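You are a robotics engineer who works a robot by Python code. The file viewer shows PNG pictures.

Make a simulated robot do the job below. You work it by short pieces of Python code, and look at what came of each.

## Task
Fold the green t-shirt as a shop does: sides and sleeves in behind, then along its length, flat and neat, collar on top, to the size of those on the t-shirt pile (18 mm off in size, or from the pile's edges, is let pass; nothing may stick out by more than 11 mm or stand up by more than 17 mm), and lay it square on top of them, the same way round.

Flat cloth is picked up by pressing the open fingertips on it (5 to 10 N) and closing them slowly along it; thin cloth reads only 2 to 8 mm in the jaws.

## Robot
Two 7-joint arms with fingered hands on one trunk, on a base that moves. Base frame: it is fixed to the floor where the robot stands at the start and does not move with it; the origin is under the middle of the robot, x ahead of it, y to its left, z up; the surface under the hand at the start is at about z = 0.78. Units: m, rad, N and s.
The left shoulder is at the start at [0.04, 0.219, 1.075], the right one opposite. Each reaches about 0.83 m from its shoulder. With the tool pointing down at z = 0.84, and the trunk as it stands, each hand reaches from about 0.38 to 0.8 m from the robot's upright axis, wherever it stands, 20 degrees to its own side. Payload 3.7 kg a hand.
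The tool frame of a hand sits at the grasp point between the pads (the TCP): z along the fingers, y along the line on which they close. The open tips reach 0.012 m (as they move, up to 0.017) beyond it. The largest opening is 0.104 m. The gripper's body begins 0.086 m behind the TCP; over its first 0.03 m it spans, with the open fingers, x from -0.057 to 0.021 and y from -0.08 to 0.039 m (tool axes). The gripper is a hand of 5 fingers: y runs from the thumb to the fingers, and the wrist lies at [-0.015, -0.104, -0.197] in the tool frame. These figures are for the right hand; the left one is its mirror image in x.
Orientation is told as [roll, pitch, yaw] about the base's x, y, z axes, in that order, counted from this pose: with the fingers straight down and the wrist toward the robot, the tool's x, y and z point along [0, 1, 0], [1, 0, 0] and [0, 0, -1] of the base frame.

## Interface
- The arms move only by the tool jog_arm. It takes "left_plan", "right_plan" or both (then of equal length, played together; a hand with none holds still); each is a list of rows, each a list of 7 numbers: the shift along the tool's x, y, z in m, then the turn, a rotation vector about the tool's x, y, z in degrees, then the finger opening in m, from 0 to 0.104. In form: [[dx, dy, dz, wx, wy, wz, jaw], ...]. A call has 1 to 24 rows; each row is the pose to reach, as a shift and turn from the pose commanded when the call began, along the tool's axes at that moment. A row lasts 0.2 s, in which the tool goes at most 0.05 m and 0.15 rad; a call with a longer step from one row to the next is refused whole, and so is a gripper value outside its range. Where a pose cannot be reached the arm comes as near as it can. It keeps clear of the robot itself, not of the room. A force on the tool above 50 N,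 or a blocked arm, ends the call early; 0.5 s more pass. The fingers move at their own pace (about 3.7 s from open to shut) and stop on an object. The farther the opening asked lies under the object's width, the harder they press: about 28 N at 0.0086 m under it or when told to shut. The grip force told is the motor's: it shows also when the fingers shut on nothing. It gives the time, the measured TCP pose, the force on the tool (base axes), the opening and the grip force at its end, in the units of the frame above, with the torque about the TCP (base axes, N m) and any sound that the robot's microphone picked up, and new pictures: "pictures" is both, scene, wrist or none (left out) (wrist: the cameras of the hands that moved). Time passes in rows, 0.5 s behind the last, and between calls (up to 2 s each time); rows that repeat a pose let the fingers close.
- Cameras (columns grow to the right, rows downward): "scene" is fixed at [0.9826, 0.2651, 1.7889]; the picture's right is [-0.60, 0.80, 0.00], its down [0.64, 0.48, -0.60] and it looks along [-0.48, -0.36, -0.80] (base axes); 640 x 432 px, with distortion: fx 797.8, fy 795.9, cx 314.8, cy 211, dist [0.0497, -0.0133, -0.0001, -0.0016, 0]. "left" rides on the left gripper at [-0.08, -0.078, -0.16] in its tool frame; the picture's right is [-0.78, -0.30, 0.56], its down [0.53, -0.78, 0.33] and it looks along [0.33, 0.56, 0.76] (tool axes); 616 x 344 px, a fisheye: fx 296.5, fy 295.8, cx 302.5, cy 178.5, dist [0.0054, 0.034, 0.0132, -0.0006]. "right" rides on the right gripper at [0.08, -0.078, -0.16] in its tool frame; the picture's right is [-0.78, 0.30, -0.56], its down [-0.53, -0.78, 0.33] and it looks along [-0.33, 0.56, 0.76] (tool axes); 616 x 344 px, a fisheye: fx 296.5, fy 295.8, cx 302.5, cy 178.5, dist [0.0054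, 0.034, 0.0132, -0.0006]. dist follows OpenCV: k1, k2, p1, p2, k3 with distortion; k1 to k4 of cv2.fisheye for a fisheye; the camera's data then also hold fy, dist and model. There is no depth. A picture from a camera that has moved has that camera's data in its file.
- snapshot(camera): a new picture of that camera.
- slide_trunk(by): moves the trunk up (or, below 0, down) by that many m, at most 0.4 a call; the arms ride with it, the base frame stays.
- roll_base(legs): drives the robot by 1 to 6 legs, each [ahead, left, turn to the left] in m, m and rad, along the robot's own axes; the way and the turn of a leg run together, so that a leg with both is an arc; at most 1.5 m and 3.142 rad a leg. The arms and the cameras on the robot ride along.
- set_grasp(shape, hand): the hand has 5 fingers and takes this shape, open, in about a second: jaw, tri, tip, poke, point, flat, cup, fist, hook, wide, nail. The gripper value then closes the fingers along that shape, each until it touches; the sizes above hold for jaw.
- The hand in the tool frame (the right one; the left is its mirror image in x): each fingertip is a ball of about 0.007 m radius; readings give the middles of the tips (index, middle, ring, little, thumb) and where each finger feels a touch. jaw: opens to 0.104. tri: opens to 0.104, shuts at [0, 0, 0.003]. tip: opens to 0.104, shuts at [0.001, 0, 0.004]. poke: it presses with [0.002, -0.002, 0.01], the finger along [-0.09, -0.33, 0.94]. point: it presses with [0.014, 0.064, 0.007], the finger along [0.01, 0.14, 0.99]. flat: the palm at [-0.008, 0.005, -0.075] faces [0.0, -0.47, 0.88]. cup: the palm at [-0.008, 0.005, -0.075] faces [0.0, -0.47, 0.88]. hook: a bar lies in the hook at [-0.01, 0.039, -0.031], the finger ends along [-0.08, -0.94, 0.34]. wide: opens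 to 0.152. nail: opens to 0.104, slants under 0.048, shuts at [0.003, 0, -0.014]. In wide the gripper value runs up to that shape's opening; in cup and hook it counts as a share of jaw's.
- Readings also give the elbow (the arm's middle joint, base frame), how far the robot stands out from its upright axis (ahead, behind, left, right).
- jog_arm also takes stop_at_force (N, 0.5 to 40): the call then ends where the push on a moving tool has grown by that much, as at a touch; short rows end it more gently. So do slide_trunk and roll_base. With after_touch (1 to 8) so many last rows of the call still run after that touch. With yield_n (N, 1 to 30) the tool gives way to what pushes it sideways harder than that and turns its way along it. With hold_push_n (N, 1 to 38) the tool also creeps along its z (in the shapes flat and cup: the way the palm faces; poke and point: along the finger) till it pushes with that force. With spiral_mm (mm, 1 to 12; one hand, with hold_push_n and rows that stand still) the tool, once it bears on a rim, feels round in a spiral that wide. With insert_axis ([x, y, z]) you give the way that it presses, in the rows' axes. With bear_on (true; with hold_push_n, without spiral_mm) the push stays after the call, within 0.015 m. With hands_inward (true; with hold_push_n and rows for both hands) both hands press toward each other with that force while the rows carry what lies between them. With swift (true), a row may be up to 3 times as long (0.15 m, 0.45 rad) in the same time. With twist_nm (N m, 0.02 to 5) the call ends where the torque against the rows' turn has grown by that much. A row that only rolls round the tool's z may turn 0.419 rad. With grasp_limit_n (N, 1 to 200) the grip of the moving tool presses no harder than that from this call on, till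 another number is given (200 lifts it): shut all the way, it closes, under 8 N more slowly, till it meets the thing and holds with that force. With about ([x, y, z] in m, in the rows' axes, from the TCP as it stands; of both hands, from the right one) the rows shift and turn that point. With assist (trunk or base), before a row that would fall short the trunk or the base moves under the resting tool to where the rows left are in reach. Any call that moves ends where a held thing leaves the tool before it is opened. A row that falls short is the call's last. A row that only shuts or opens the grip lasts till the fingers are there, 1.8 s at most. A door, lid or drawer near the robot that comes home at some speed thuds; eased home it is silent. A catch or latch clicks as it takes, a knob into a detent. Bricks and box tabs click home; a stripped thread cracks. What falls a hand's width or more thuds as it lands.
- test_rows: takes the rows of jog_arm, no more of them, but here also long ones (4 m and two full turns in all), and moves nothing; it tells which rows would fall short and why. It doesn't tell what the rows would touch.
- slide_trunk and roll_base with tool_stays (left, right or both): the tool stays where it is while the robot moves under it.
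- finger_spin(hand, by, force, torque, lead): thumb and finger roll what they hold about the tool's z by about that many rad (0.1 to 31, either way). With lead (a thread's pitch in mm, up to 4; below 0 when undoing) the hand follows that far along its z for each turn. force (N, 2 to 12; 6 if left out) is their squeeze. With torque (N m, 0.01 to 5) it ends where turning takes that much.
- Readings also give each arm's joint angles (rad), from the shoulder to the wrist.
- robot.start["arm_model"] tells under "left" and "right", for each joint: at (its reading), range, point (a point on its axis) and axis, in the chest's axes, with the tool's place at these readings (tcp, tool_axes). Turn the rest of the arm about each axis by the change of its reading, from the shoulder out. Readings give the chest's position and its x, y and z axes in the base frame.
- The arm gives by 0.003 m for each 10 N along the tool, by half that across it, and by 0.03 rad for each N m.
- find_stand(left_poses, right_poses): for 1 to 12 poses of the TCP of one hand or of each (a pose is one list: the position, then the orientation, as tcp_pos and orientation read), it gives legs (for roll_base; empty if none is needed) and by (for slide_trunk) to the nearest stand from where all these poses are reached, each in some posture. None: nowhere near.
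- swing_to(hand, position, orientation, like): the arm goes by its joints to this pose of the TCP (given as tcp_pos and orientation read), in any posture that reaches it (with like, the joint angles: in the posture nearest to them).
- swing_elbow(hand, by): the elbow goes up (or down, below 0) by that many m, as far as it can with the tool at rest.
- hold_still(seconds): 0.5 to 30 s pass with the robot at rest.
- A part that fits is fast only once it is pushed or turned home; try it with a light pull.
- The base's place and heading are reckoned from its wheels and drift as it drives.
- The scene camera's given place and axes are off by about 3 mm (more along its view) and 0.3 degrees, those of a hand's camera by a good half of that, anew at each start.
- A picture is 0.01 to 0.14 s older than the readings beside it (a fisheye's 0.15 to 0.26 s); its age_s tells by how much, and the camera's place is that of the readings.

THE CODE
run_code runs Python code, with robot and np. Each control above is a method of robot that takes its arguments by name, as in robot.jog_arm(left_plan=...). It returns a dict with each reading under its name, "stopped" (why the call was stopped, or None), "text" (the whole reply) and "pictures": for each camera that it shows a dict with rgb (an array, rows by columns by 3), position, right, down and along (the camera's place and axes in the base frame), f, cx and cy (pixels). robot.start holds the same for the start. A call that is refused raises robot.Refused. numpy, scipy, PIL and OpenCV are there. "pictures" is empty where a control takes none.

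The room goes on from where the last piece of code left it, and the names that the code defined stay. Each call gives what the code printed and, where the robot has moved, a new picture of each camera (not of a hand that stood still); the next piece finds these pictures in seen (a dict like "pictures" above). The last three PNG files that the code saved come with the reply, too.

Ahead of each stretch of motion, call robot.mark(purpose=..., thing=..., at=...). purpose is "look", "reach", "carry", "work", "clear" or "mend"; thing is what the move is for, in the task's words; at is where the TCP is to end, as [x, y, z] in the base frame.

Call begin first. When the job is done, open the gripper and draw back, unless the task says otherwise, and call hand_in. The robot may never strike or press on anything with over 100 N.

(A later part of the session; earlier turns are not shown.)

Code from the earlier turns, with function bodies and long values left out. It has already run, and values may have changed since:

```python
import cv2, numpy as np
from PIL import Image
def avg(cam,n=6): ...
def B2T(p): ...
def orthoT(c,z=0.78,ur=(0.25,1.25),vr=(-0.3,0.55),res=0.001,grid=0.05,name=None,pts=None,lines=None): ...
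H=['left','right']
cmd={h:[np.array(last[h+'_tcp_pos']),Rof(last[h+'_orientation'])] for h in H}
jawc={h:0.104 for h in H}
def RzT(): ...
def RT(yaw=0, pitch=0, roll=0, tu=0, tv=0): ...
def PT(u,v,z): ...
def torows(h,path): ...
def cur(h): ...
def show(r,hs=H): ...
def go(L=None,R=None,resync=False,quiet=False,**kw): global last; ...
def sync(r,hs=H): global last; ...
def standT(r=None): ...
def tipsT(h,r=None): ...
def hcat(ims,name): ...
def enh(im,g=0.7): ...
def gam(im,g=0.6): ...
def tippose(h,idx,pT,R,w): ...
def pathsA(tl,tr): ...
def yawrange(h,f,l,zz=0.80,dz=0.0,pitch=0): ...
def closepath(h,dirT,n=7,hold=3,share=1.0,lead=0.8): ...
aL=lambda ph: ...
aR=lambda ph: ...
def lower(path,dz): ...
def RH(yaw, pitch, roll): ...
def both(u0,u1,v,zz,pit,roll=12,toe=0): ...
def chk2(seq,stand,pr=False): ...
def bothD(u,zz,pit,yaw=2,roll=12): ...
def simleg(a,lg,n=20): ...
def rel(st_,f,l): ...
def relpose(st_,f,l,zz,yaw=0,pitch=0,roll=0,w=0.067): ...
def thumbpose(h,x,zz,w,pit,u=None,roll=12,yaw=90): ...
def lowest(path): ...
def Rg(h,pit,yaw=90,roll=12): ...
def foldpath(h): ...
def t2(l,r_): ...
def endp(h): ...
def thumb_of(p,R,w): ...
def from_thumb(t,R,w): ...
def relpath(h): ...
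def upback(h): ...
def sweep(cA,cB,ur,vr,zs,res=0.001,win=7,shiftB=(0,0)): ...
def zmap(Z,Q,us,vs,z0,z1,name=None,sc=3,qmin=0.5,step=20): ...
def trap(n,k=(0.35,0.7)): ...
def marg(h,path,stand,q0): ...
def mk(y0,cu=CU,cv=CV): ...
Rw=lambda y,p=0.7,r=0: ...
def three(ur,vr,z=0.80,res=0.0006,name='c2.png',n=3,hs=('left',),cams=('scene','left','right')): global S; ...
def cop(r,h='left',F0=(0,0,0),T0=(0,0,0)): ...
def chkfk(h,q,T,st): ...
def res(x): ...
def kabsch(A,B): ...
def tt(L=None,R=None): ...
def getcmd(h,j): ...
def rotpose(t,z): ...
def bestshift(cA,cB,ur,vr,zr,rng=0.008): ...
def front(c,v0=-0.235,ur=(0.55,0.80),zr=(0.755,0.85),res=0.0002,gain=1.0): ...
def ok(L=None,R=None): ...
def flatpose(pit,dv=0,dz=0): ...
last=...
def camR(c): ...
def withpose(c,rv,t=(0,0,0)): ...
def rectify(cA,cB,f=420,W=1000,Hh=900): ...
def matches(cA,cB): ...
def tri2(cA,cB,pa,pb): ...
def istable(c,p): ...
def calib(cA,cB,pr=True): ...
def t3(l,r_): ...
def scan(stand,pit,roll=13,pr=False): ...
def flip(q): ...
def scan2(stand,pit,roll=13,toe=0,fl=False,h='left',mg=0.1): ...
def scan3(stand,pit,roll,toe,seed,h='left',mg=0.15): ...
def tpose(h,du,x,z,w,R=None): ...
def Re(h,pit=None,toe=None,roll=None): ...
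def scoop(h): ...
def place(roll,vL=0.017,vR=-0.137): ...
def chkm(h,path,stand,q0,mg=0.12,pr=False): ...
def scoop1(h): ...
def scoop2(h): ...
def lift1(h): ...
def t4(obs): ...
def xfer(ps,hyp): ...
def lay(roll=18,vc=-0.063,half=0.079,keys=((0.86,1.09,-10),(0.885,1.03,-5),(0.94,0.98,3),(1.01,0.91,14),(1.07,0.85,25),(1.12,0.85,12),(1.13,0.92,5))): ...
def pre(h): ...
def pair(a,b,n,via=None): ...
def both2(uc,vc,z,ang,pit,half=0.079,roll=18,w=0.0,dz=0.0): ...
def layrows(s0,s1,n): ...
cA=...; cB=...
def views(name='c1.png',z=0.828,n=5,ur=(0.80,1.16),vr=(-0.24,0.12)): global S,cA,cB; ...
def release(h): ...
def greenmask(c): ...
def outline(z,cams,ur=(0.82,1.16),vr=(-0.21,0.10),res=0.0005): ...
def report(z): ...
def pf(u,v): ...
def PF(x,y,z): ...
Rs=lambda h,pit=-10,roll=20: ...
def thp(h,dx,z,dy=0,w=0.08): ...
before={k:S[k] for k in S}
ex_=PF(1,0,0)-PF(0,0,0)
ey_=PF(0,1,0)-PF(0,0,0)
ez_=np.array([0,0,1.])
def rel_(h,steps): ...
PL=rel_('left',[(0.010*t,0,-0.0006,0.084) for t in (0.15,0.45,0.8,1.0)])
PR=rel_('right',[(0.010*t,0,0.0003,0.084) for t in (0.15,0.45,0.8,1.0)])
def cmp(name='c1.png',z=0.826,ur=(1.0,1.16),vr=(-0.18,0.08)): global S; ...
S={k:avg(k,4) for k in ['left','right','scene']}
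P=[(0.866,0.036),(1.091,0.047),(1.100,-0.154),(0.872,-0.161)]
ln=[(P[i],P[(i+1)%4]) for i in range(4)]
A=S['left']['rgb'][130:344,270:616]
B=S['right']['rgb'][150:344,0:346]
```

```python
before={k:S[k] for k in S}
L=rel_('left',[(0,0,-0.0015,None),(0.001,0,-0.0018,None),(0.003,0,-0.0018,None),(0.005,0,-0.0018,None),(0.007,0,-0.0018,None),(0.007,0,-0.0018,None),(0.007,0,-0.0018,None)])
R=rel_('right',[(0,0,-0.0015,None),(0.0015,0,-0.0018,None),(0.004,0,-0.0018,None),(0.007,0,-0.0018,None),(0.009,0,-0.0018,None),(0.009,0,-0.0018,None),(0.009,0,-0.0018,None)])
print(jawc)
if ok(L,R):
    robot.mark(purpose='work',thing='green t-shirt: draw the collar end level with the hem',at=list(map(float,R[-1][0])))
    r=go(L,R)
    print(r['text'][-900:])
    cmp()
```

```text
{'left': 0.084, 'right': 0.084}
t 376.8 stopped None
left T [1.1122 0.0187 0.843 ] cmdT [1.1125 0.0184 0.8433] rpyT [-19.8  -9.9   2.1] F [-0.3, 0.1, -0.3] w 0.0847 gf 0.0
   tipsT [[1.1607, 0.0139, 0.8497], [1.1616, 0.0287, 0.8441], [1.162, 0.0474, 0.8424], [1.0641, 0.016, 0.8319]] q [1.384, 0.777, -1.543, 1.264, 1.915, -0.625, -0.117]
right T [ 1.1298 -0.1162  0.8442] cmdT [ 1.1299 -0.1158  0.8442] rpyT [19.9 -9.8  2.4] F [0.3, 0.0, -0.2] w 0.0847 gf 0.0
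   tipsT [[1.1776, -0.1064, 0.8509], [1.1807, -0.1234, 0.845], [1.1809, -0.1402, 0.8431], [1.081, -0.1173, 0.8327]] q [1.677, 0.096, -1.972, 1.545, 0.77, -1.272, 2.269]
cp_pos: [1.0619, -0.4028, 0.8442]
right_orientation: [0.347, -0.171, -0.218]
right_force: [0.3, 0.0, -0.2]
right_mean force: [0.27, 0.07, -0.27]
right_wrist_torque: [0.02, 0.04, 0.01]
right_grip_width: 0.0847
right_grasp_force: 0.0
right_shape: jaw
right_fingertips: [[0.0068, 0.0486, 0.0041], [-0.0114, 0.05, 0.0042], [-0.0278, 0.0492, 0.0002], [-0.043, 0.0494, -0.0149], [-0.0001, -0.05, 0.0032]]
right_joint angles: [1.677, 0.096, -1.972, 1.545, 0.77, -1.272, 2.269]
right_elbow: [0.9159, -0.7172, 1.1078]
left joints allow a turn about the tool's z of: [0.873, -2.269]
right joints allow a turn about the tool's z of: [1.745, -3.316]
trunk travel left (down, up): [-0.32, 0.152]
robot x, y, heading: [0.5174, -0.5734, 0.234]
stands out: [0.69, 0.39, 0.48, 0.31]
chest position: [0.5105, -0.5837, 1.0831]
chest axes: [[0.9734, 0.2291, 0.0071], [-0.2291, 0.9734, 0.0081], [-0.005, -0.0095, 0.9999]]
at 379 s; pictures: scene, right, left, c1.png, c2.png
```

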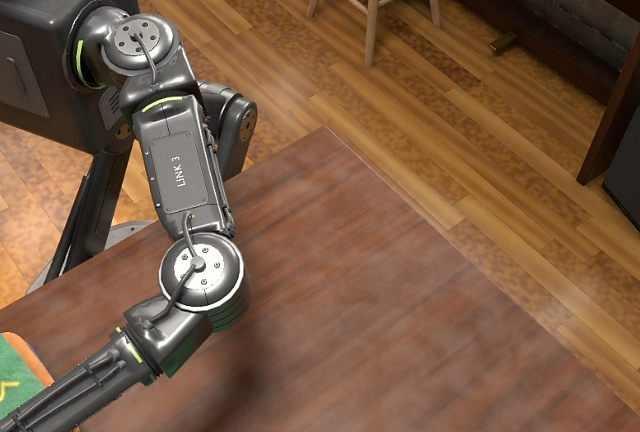

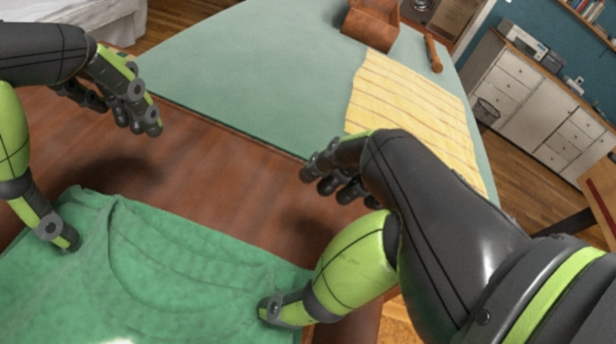

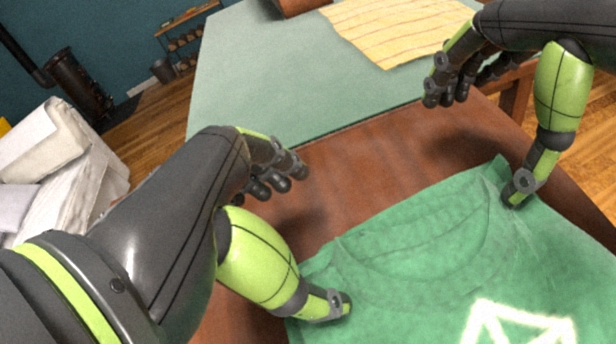

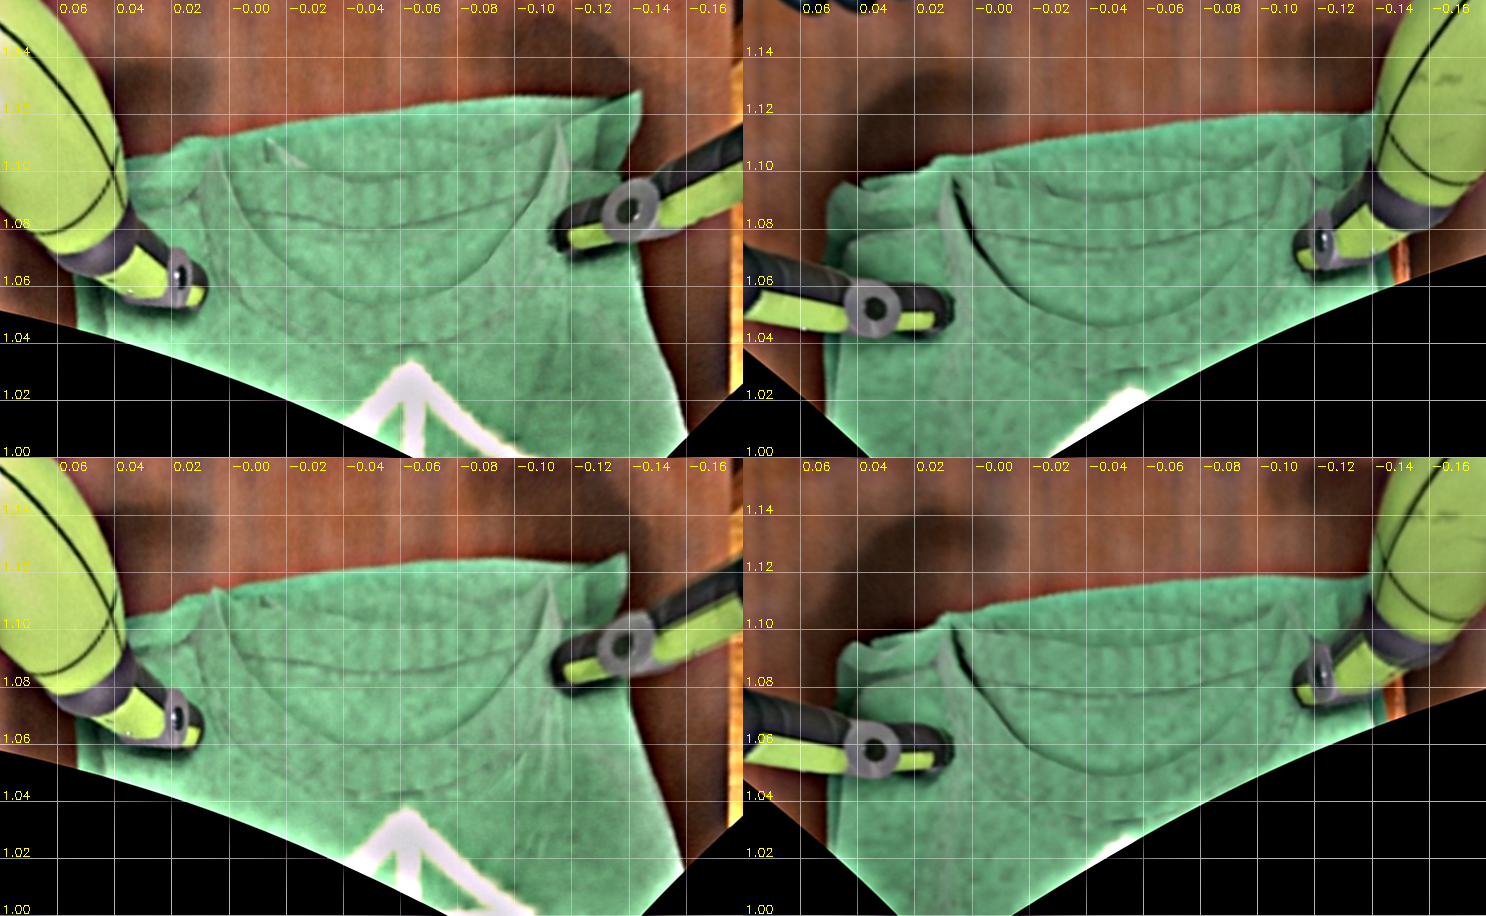

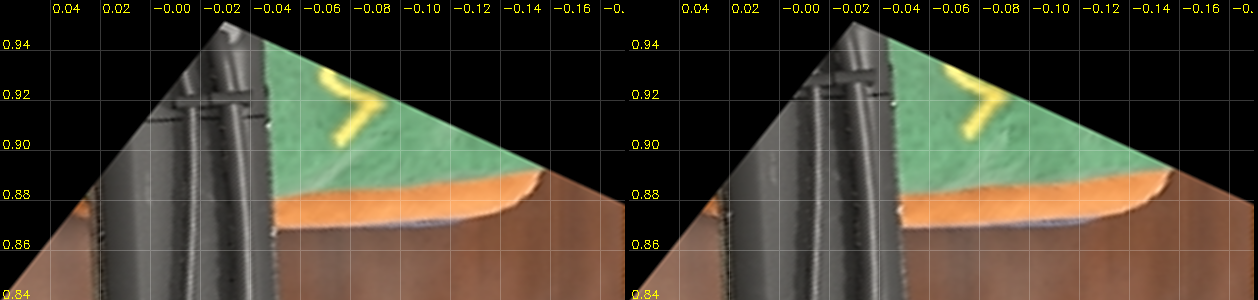

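```python
before={k:S[k] for k in S}
dz=-0.0025
L=rel_('left',[(0,0,dz*0.8,None)]+[(0.009*t,0,dz,None) for t in (0.1,0.3,0.55,0.8,1,1,1)])
R=rel_('right',[(0,0,dz*0.8,None)]+[(0.012*t,-0.001*t,dz,None) for t in (0.1,0.3,0.55,0.8,1,1,1)])
if ok(L,R):
    r=go(L,R)
    print(r['left_mean force'],r['right_mean force'])
    cmp()
```

```text
t 381.4 stopped None
left T [1.1216 0.0192 0.8407] cmdT [1.1214 0.0188 0.8408] rpyT [-19.8  -9.9   2.1] F [-0.1, 0.5, -0.4] w 0.0878 gf 0.1
   tipsT [[1.17, 0.0145, 0.8474], [1.171, 0.0292, 0.8418], [1.1714, 0.0479, 0.8401], [1.0734, 0.0157, 0.8284]] q [1.375, 0.744, -1.529, 1.216, 1.923, -0.634, -0.14]
right T [ 1.1418 -0.1168  0.842 ] cmdT [ 1.1419 -0.1164  0.8417] rpyT [19.9 -9.8  2.4] F [0.5, -0.2, -0.2] w 0.0843 gf 0.0
   tipsT [[1.1896, -0.107, 0.8487], [1.1928, -0.124, 0.8428], [1.193, -0.1408, 0.8409], [1.0931, -0.1179, 0.8305]] q [1.667, 0.106, -1.974, 1.515, 0.764, -1.246, 2.244]
[-0.03, 0.5, -0.36] [0.38, 0.08, -0.34]
at 381 s; pictures: scene, right, left, c1.png, c2.png
```

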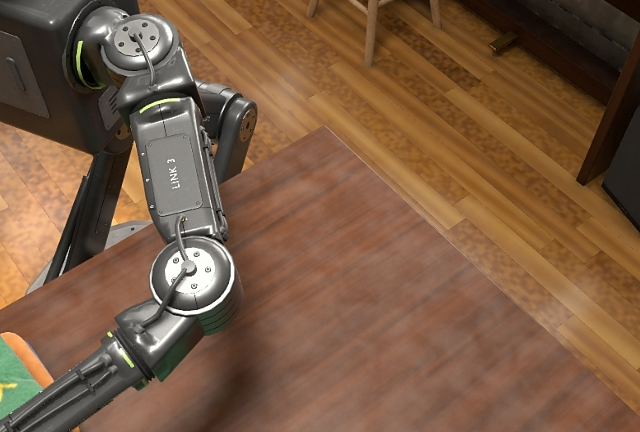

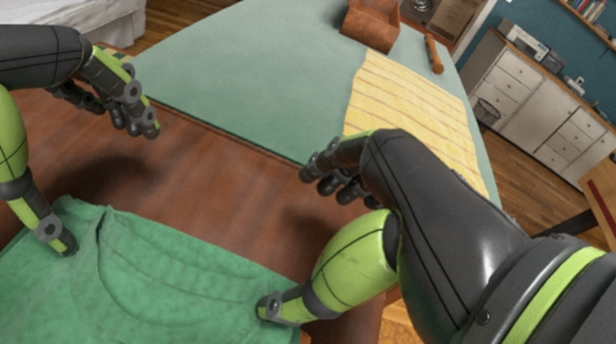

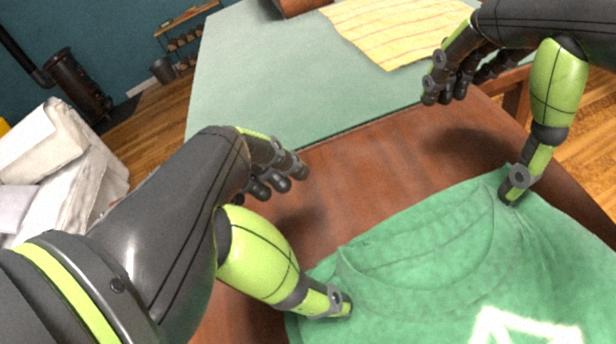

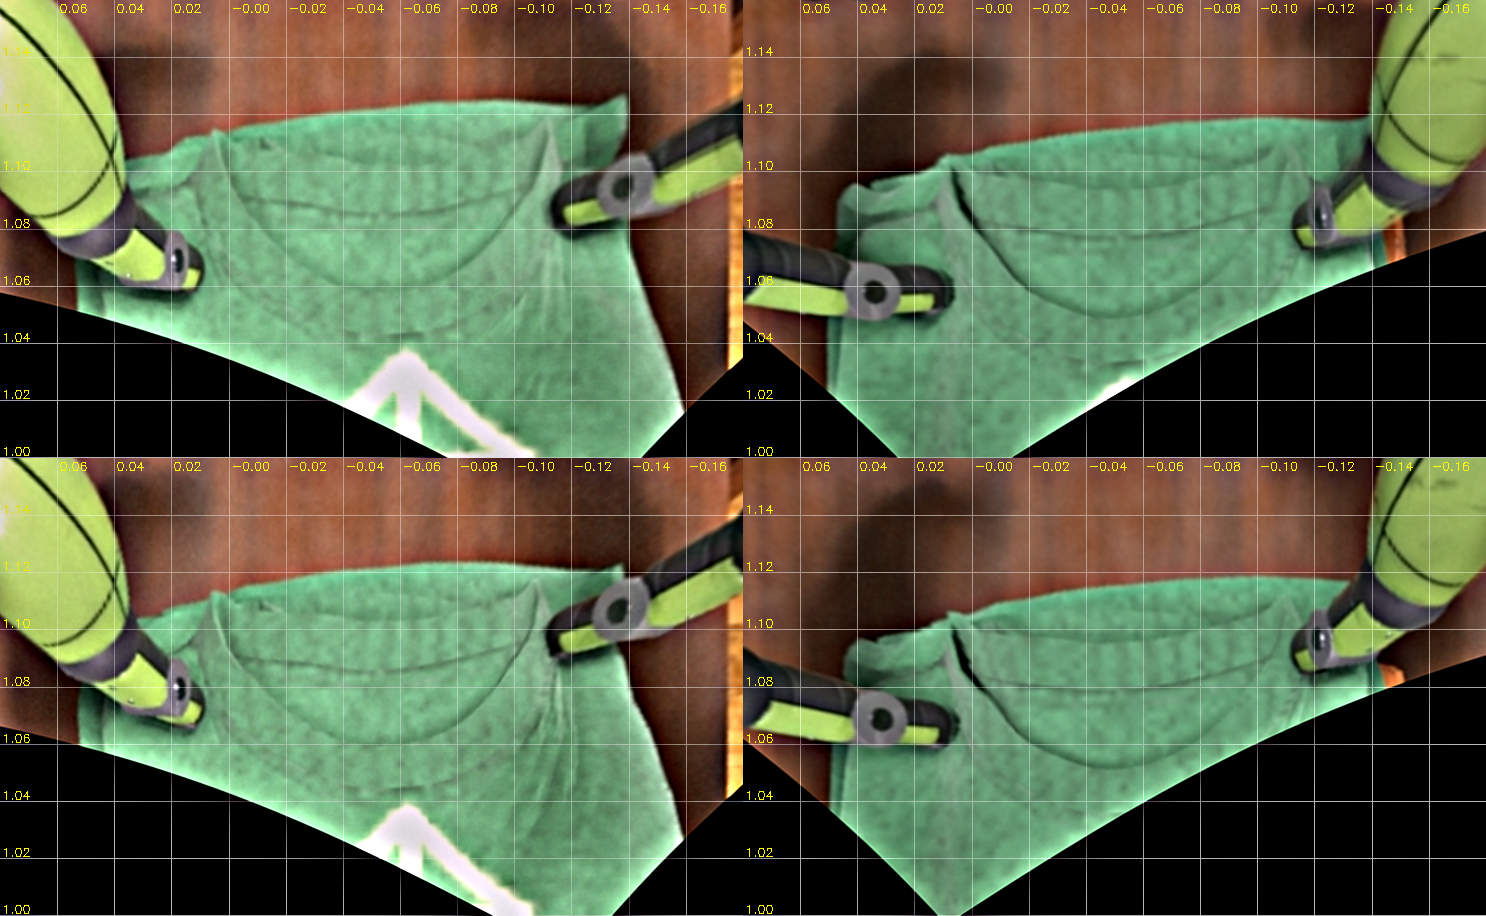

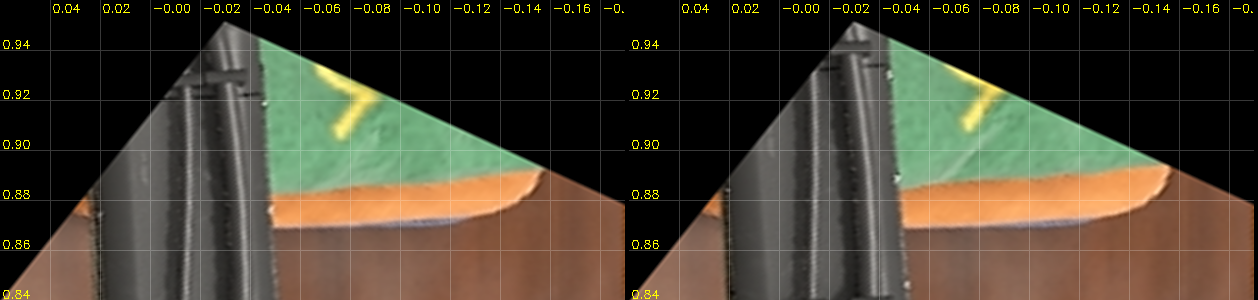

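```python
V=both2(0.985,-0.055,0.985,2.5,10,half=0.105,roll=14,w=0.084)
P0={h:cur(h) for h in H}
up={h:(P0[h][0]+np.array([0,0,0.03]),P0[h][1],0.084) for h in H}
Ls,Rs_=pair(up,V,9,via=(up['left'][0]+up['right'][0])/2+np.array([0,0,0.08]))
L=[(P0['left'][0]+np.array([0,0,d]),P0['left'][1],0.084) for d in (0.004,0.014,0.03)]+Ls
R=[(P0['right'][0]+np.array([0,0,d]),P0['right'][1],0.084) for d in (0.004,0.014,0.03)]+Rs_
if ok(L,R):
    robot.mark(purpose='clear',thing='green t-shirt',at=list(map(float,R[-1][0])))
    r=go(L,R)
    views('c1.png',z=0.83)
    report(0.828)
```

```text
t 384.3 stopped None
left T [0.9797 0.0513 0.984 ] cmdT [0.9804 0.0499 0.985 ] rpyT [-14.4  10.    2.7] F [-0.5, 0.2, -0.9] w 0.0843 gf 0.1
   tipsT [[1.0275, 0.0472, 0.9733], [1.0266, 0.0624, 0.9688], [1.0264, 0.0812, 0.9686], [0.9302, 0.0476, 0.99]] q [1.815, 0.986, -1.618, 1.464, 1.888, -1.257, 0.131]
right T [ 0.9882 -0.16    0.984 ] cmdT [ 0.9896 -0.1599  0.985 ] rpyT [14.3  9.5  2.2] F [0.7, -0.4, -0.6] w 0.0843 gf 0.0
   tipsT [[1.0354, -0.1506, 0.9737], [1.0367, -0.1682, 0.9689], [1.0365, -0.1851, 0.9689], [0.9383, -0.1612, 0.9892]] q [1.965, 0.129, -1.648, 1.768, 1.431, -1.539, 2.192]
n 277 table 45 x [ 1.8  3.7 -0.1 -4.3 -0.5 -3.   7.6  0.2 -0.2  0.3] med res px 0.2
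z 0.828 along:  [(0.085, -0.12, 0.107), (0.05, -0.117, 0.117), (0.0, -0.11, 0.123), (-0.05, -0.108, 0.124), (-0.08, -0.107, 0.121)]
      across: [(-0.095, 0.098, -0.104), (-0.05, 0.102, -0.1), (0.0, 0.107, -0.096), (0.05, 0.105, -0.093), (0.09, 0.101, -0.088)]
at 384 s; pictures: scene, right, left, c1.png
```

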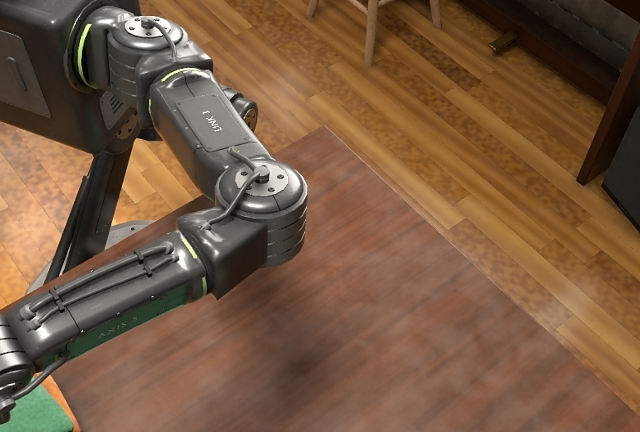

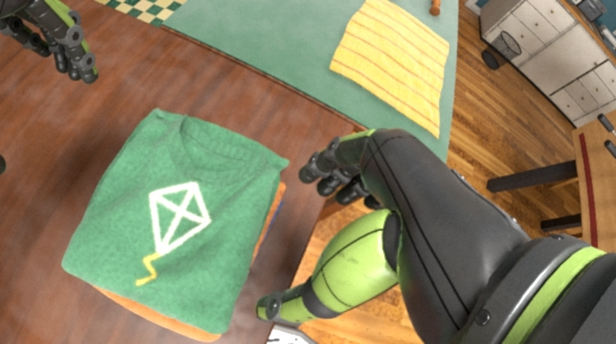

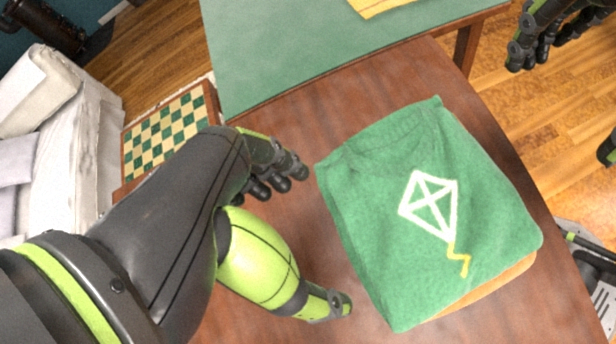

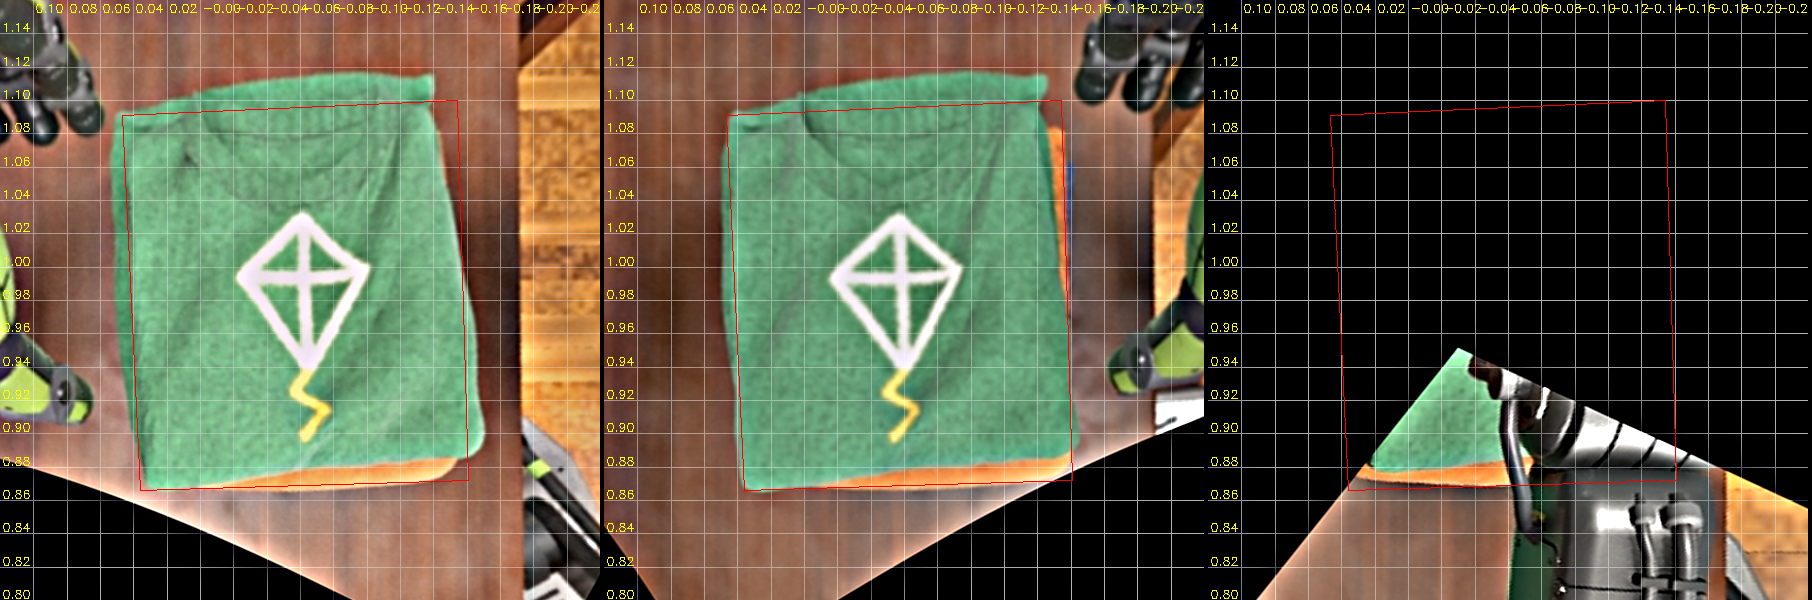

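```python
Z,Q,us,vs=sweep(cA,cB,(0.84,1.14),(-0.19,0.09),np.arange(0.80,0.875,0.001))
zmap(Z,Q,us,vs,0.81,0.865,'c1.png',sc=3,qmin=0.4)
print([np.round(B2T(c['position']),3) for c in (cA,cB,S['scene'])])
V_,U_=np.meshgrid(vs,us); m=(Q>0.5)&(U_>0.895)&(U_<1.085)&(V_>-0.135)&(V_<0.03)
print(np.percentile(Z[m]-0.78,[5,25,50,75,95,99]))
Image.fromarray(np.hstack([enh(cv2.resize(S['left']['rgb'][80:344,300:560],None,fx=3.5,fy=3.5,interpolation=cv2.INTER_CUBIC),0.3),enh(cv2.resize(S['right']['rgb'][80:344,45:305],None,fx=3.5,fy=3.5,interpolation=cv2.INTER_CUBIC),0.3)])).save('c2.png')
print(standT())
```

```text
[array([0.933, 0.011, 1.17 ]), array([ 0.943, -0.123,  1.17 ]), array([0.881, 0.509, 1.789])]
[0.05  0.058 0.063 0.069 0.076 0.079]
(0.6474429270357585, -0.4210795367046104, 28.307212406061264, 0.006000000000000005)
at 384 s; pictures: c1.png, c2.png
```

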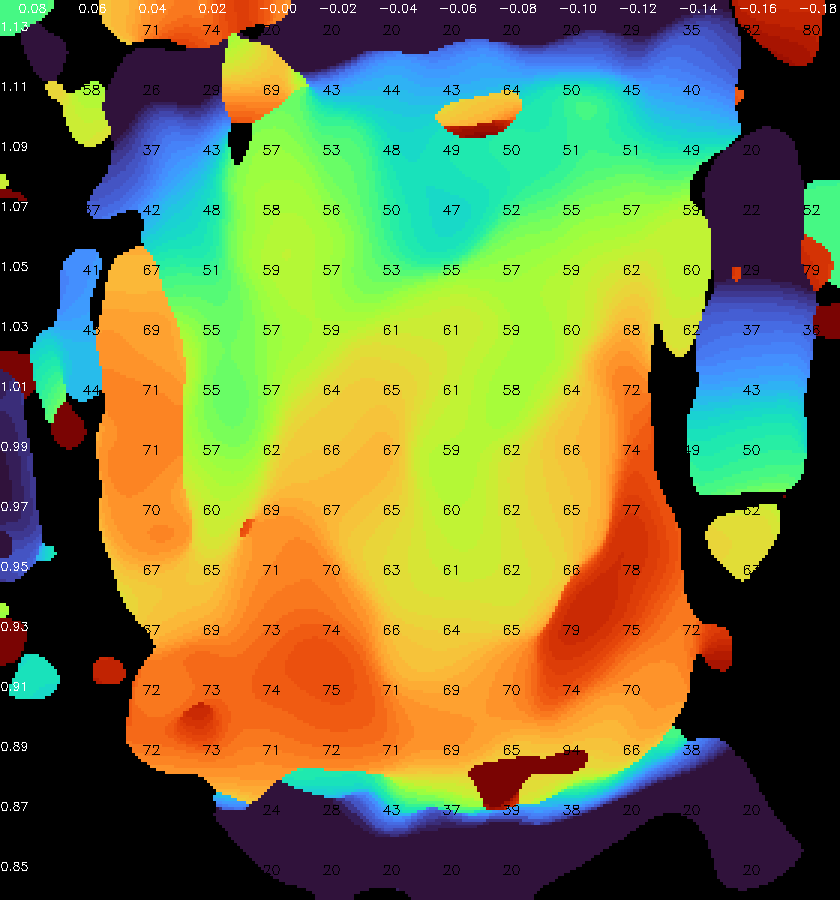

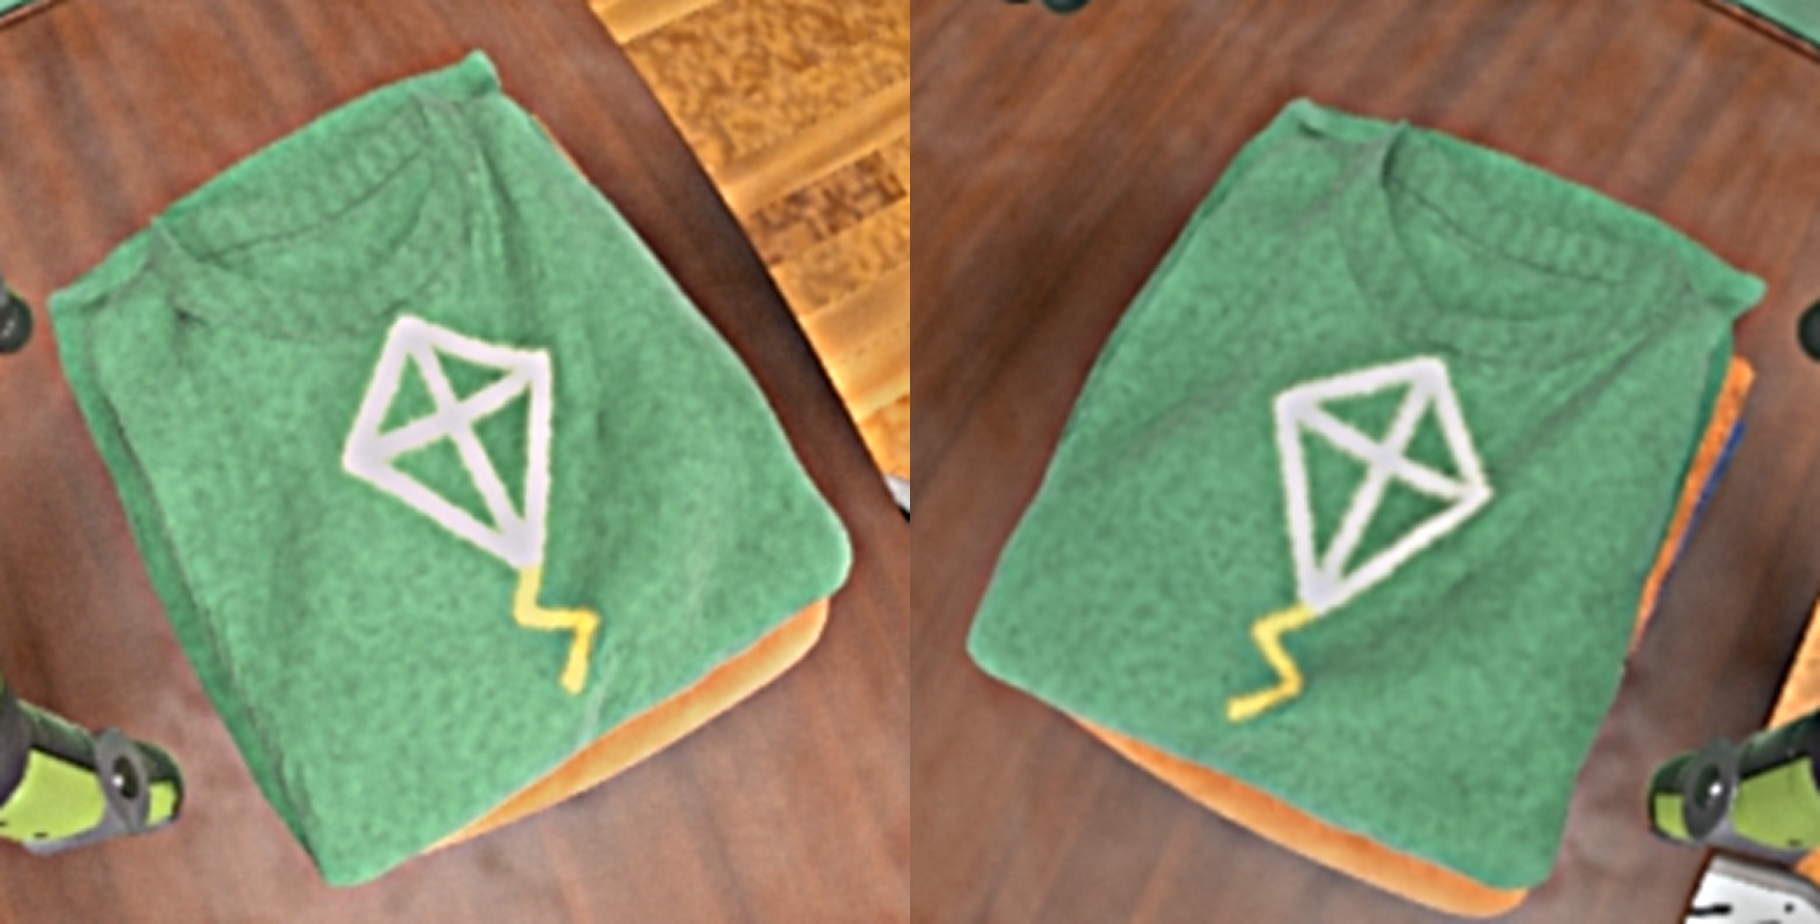

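```python
def flatp(u,v,z,yaw=2,pit=-30,roll=0,w=0.104): return (PT(u,v,z),RT(yaw=yaw,pitch=pit,roll=roll),w)
st=standT()
for back in (0.15,0.2,0.24):
  for dzt in (0.006,):
    a=np.radians(st[2]); hyp=(st[0]-back*np.cos(a),st[1]-back*np.sin(a),st[2],dzt)
    print(np.round(hyp,3),'leg dist',round(np.hypot(hyp[0]-0.32,hyp[1]+0.19),3))
    path=[flatp(0.90,-0.125,0.86),flatp(0.935,-0.125,0.80),flatp(0.935,-0.125,0.76),flatp(0.92,-0.125,0.76),flatp(0.92,-0.125,0.80),flatp(0.93,-0.005,0.80),flatp(0.93,-0.005,0.76)]
    Lp=[xfer(p,hyp) for p in path]
    Rp=[xfer((PT(0.99,-0.22,0.99),cmd['right'][1],0.084),hyp)]*len(Lp)
    t=robot.test_rows(left_plan=torows('left',Lp),right_plan=torows('right',Rp))['text']
    print(t[:900]); print('--')
```

```text
[ 5.1500e-01 -4.9200e-01  2.8307e+01  6.0000e-03] leg dist 0.36
every row is in reach
left fingertips at the last pose, as now bent (base frame): [[1.085, -0.225, 0.78], [1.089, -0.208, 0.78], [1.092, -0.192, 0.784], [1.087, -0.176, 0.796], [1.003, -0.2, 0.731]]
right fingertips at the last pose, as now bent (base frame): [[1.094, -0.437, 0.979], [1.089, -0.453, 0.975], [1.085, -0.47, 0.975], [1.083, -0.488, 0.986], [0.997, -0.421, 0.995]]
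--
[ 4.7100e-01 -5.1600e-01  2.8307e+01  6.0000e-03] leg dist 0.359
every row is in reach
left fingertips at the last pose, as now bent (base frame): [[1.134, -0.213, 0.78], [1.138, -0.197, 0.78], [1.14, -0.18, 0.784], [1.135, -0.164, 0.796], [1.051, -0.189, 0.731]]
right fingertips at the last pose, as now bent (base frame): [[1.142, -0.425, 0.979], [1.138, -0.441, 0.975], [1.134, -0.458, 0.975], [1.132, -0.476, 0.986], [1.046, -0.41, 0.996]]
--
[ 4.3600e-01 -5.3500e-01  2.8307e+01  6.0000e-03] leg dist 0.364
every row is in reach
left fingertips at the last pose, as now bent (base frame): [[1.173, -0.204, 0.78], [1.177, -0.187, 0.78], [1.179, -0.171, 0.784], [1.174, -0.155, 0.796], [1.09, -0.179, 0.731]]
right fingertips at the last pose, as now bent (base frame): [[1.181, -0.416, 0.98], [1.177, -0.432, 0.976], [1.173, -0.449, 0.975], [1.171, -0.467, 0.986], [1.084, -0.401, 0.996]]
--
at 384 s; pictures: scene
```

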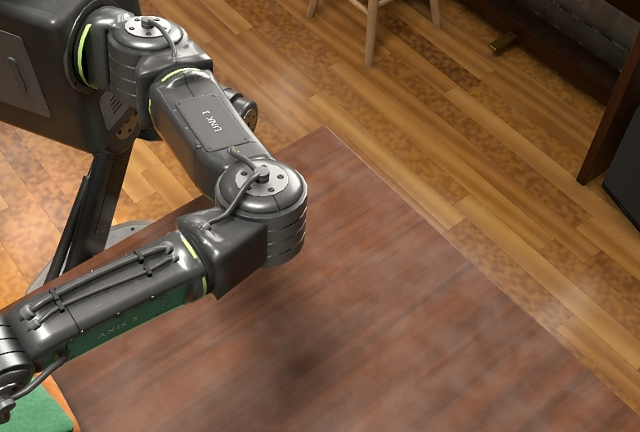

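```python
im=orthoT(S['scene'],z=0.0,ur=(-0.8,0.9),vr=(-1.4,0.3),res=0.002,grid=0.1)
Image.fromarray(im).save('c1.png')
a=np.radians(st[2]); hyp=(st[0]-0.2*np.cos(a),st[1]-0.2*np.sin(a),st[2],0.006)
path=[flatp(0.86,-0.11,0.90,5,-40,0,0.05),flatp(0.88,-0.11,0.84,5,-45,0,0.05),flatp(0.90,-0.11,0.83,5,-45,0,0.0)]
print(robot.test_rows(left_plan=torows('left',[xfer(p,hyp) for p in path]),right_plan=torows('right',[xfer((PT(0.99,-0.22,0.99),cmd['right'][1],0.084),hyp)]*3))['text'][:200])
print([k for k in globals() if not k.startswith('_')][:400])
```

```text
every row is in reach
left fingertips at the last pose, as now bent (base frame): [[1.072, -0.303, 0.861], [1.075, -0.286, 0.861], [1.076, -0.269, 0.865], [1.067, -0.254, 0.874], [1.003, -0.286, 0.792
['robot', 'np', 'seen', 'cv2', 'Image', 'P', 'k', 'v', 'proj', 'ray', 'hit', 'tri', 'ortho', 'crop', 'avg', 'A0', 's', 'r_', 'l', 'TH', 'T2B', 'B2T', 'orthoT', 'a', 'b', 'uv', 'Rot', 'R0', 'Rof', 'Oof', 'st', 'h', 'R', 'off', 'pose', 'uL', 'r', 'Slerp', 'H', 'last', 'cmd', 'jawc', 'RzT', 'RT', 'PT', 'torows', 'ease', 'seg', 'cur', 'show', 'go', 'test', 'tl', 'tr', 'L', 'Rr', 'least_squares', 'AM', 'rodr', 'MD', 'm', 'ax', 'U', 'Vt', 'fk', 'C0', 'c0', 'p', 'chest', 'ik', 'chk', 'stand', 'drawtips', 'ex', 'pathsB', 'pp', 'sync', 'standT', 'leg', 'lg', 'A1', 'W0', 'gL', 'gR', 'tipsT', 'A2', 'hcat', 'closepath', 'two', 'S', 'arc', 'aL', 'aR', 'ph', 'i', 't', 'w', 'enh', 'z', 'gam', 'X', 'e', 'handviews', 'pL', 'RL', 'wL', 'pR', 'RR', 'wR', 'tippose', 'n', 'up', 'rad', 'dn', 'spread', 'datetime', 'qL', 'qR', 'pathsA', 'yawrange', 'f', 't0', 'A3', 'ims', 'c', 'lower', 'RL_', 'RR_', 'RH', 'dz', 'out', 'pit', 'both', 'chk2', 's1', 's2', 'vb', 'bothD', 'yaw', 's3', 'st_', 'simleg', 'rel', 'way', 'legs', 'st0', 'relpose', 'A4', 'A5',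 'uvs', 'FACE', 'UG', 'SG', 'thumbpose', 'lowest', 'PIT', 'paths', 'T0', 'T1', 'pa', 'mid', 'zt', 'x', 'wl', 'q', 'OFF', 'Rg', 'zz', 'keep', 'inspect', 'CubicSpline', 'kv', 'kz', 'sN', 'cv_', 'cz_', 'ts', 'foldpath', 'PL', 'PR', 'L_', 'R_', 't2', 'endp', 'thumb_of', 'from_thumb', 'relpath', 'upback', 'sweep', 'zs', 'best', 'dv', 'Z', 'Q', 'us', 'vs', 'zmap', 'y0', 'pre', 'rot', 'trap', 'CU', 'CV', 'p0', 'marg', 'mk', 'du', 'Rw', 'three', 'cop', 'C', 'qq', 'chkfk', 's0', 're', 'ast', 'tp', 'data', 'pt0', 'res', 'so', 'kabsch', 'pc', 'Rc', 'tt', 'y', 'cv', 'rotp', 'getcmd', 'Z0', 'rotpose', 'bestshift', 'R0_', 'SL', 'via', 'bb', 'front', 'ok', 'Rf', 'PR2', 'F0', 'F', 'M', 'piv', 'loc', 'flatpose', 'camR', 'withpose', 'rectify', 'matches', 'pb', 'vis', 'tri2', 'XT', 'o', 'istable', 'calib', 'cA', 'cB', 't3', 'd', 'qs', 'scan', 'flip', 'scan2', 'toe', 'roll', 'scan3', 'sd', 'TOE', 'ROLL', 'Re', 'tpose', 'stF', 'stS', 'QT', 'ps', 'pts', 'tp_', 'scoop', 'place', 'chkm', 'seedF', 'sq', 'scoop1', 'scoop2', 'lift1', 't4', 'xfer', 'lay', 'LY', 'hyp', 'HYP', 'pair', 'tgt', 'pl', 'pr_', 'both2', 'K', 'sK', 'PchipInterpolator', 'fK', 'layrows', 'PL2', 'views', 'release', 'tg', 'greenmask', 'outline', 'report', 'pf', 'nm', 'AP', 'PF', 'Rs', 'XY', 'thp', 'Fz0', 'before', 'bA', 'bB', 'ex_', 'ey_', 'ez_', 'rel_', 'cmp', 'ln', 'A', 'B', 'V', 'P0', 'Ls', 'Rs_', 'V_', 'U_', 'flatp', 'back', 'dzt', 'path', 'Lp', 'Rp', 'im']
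at 384 s; pictures: scene, c1.png
```

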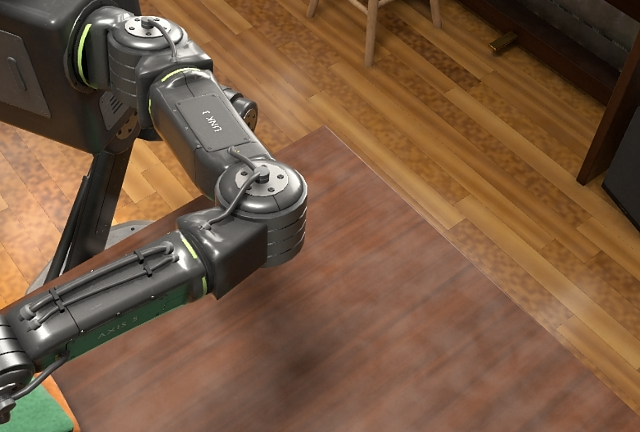

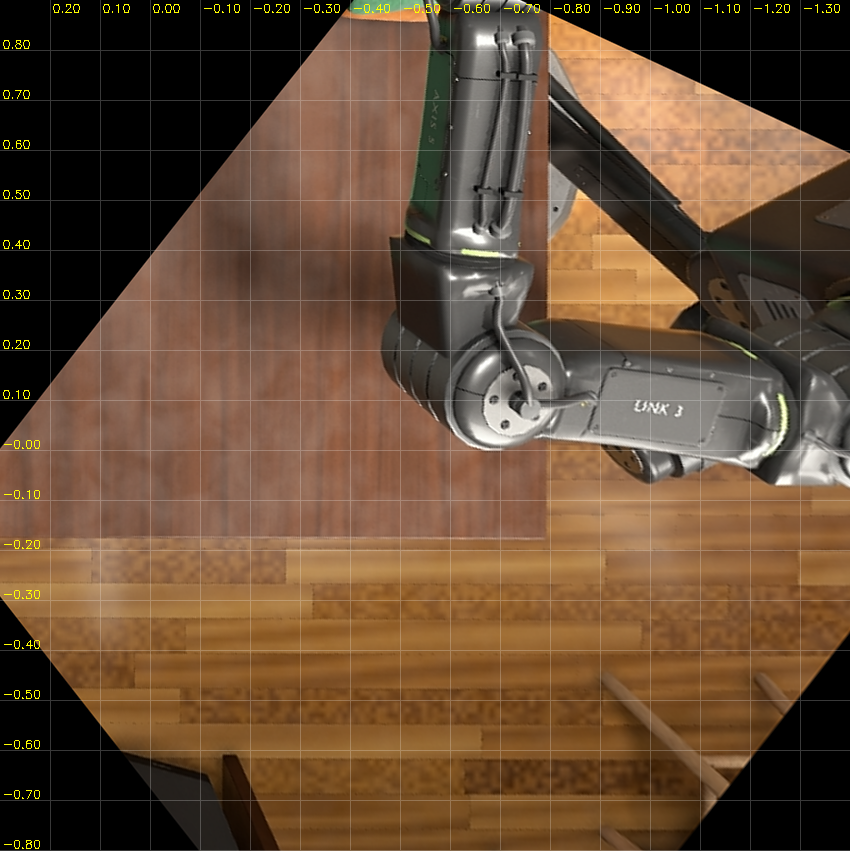

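```python
Sview={k:S[k] for k in S}; cA0,cB0=cA,cB
robot.mark(purpose='reach',thing='green t-shirt: fold end, to press it flat',at=list(map(float,PT(0.93,-0.125,0.80))))
r=robot.roll_base(legs=[[-0.19,0,0]],tool_stays='right'); sync(r); show(r); print(standT())
r=robot.set_grasp(shape='flat',hand='left'); last=r; print(r['left_fingertips'],r['left_grip_width'])
print(r['text'][:300])
```

```text
t 388.8 stopped None
left T [ 0.8119 -0.0399  0.9837] cmdT [ 0.8119 -0.0399  0.9837] rpyT [-14.4  10.1   2.6] F [-0.3, 0.2, -0.7] w 0.0843 gf 0.0
   tipsT [[0.8596, -0.0441, 0.9729], [0.8587, -0.029, 0.9685], [0.8586, -0.0102, 0.9683], [0.7624, -0.0435, 0.9897]] q [1.817, 0.988, -1.618, 1.475, 1.887, -1.255, 0.138]
right T [ 0.9873 -0.1614  0.9836] cmdT [ 0.9873 -0.1614  0.9836] rpyT [14.3  9.6  2.2] F [0.7, 0.0, -0.8] w 0.0843 gf 0.0
   tipsT [[1.0345, -0.152, 0.9733], [1.0358, -0.1695, 0.9685], [1.0356, -0.1864, 0.9684], [0.9375, -0.1626, 0.9888]] q [1.813, -0.072, -1.662, 0.888, 1.375, -1.368, 1.541]
(0.47735384634329925, -0.5141442165202852, 28.02073350849585, 0.006399999999999961)
[[-0.0103, 0.0925, -0.0199], [0.01, 0.1005, -0.0142], [0.032, 0.0931, -0.0203], [0.0525, 0.0721, -0.0324], [-0.0461, 0.0534, -0.0452]] 0.0959
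t: 389.7
left_tcp_pos: [0.7742, -0.2469, 0.9839]
left_orientation: [-0.251, 0.176, -0.215]
left_force: [-0.1, 0.3, -0.7]
left_wrist_torque: [-0.08, -0.04, 0.0]
left_grip_width: 0.0959
left_grasp_force: 0.0
left_shape: flat
left_fingertips: [[-0.0103, 0.0925, -0.0199], [0.01, 0.1005, -0.0142], [0.032
at 390 s; pictures: scene, left
```

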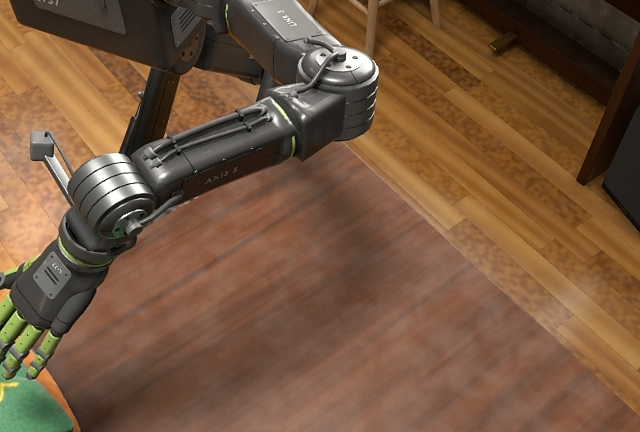

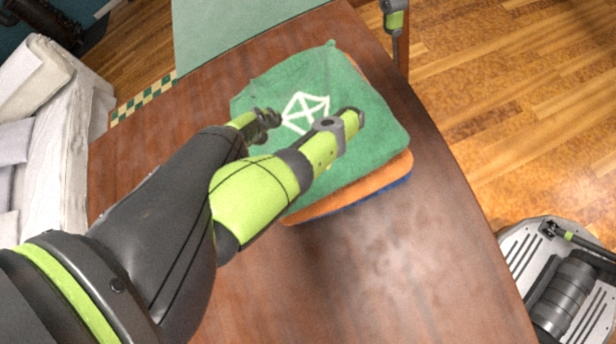

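```python
S={k:avg(k,5) for k in ['left','right','scene']}
Image.fromarray(enh(cv2.resize(S['left']['rgb'][30:240,215:435],None,fx=5,fy=5,interpolation=cv2.INTER_CUBIC),0.3)).save('c1.png')
P=[(0.866,0.036),(1.091,0.047),(1.100,-0.154),(0.872,-0.161)]; ln=[(P[i],P[(i+1)%4]) for i in range(4)]
hcat([enh(orthoT(c,z=0.83,ur=(0.82,1.16),vr=(-0.22,0.10),res=0.0006,grid=0.02,lines=ln),0.3) for c in (Sview['right'],S['right'],S['scene'])],'c2.png')
```

```text
at 390 s; pictures: c1.png, c2.png
```

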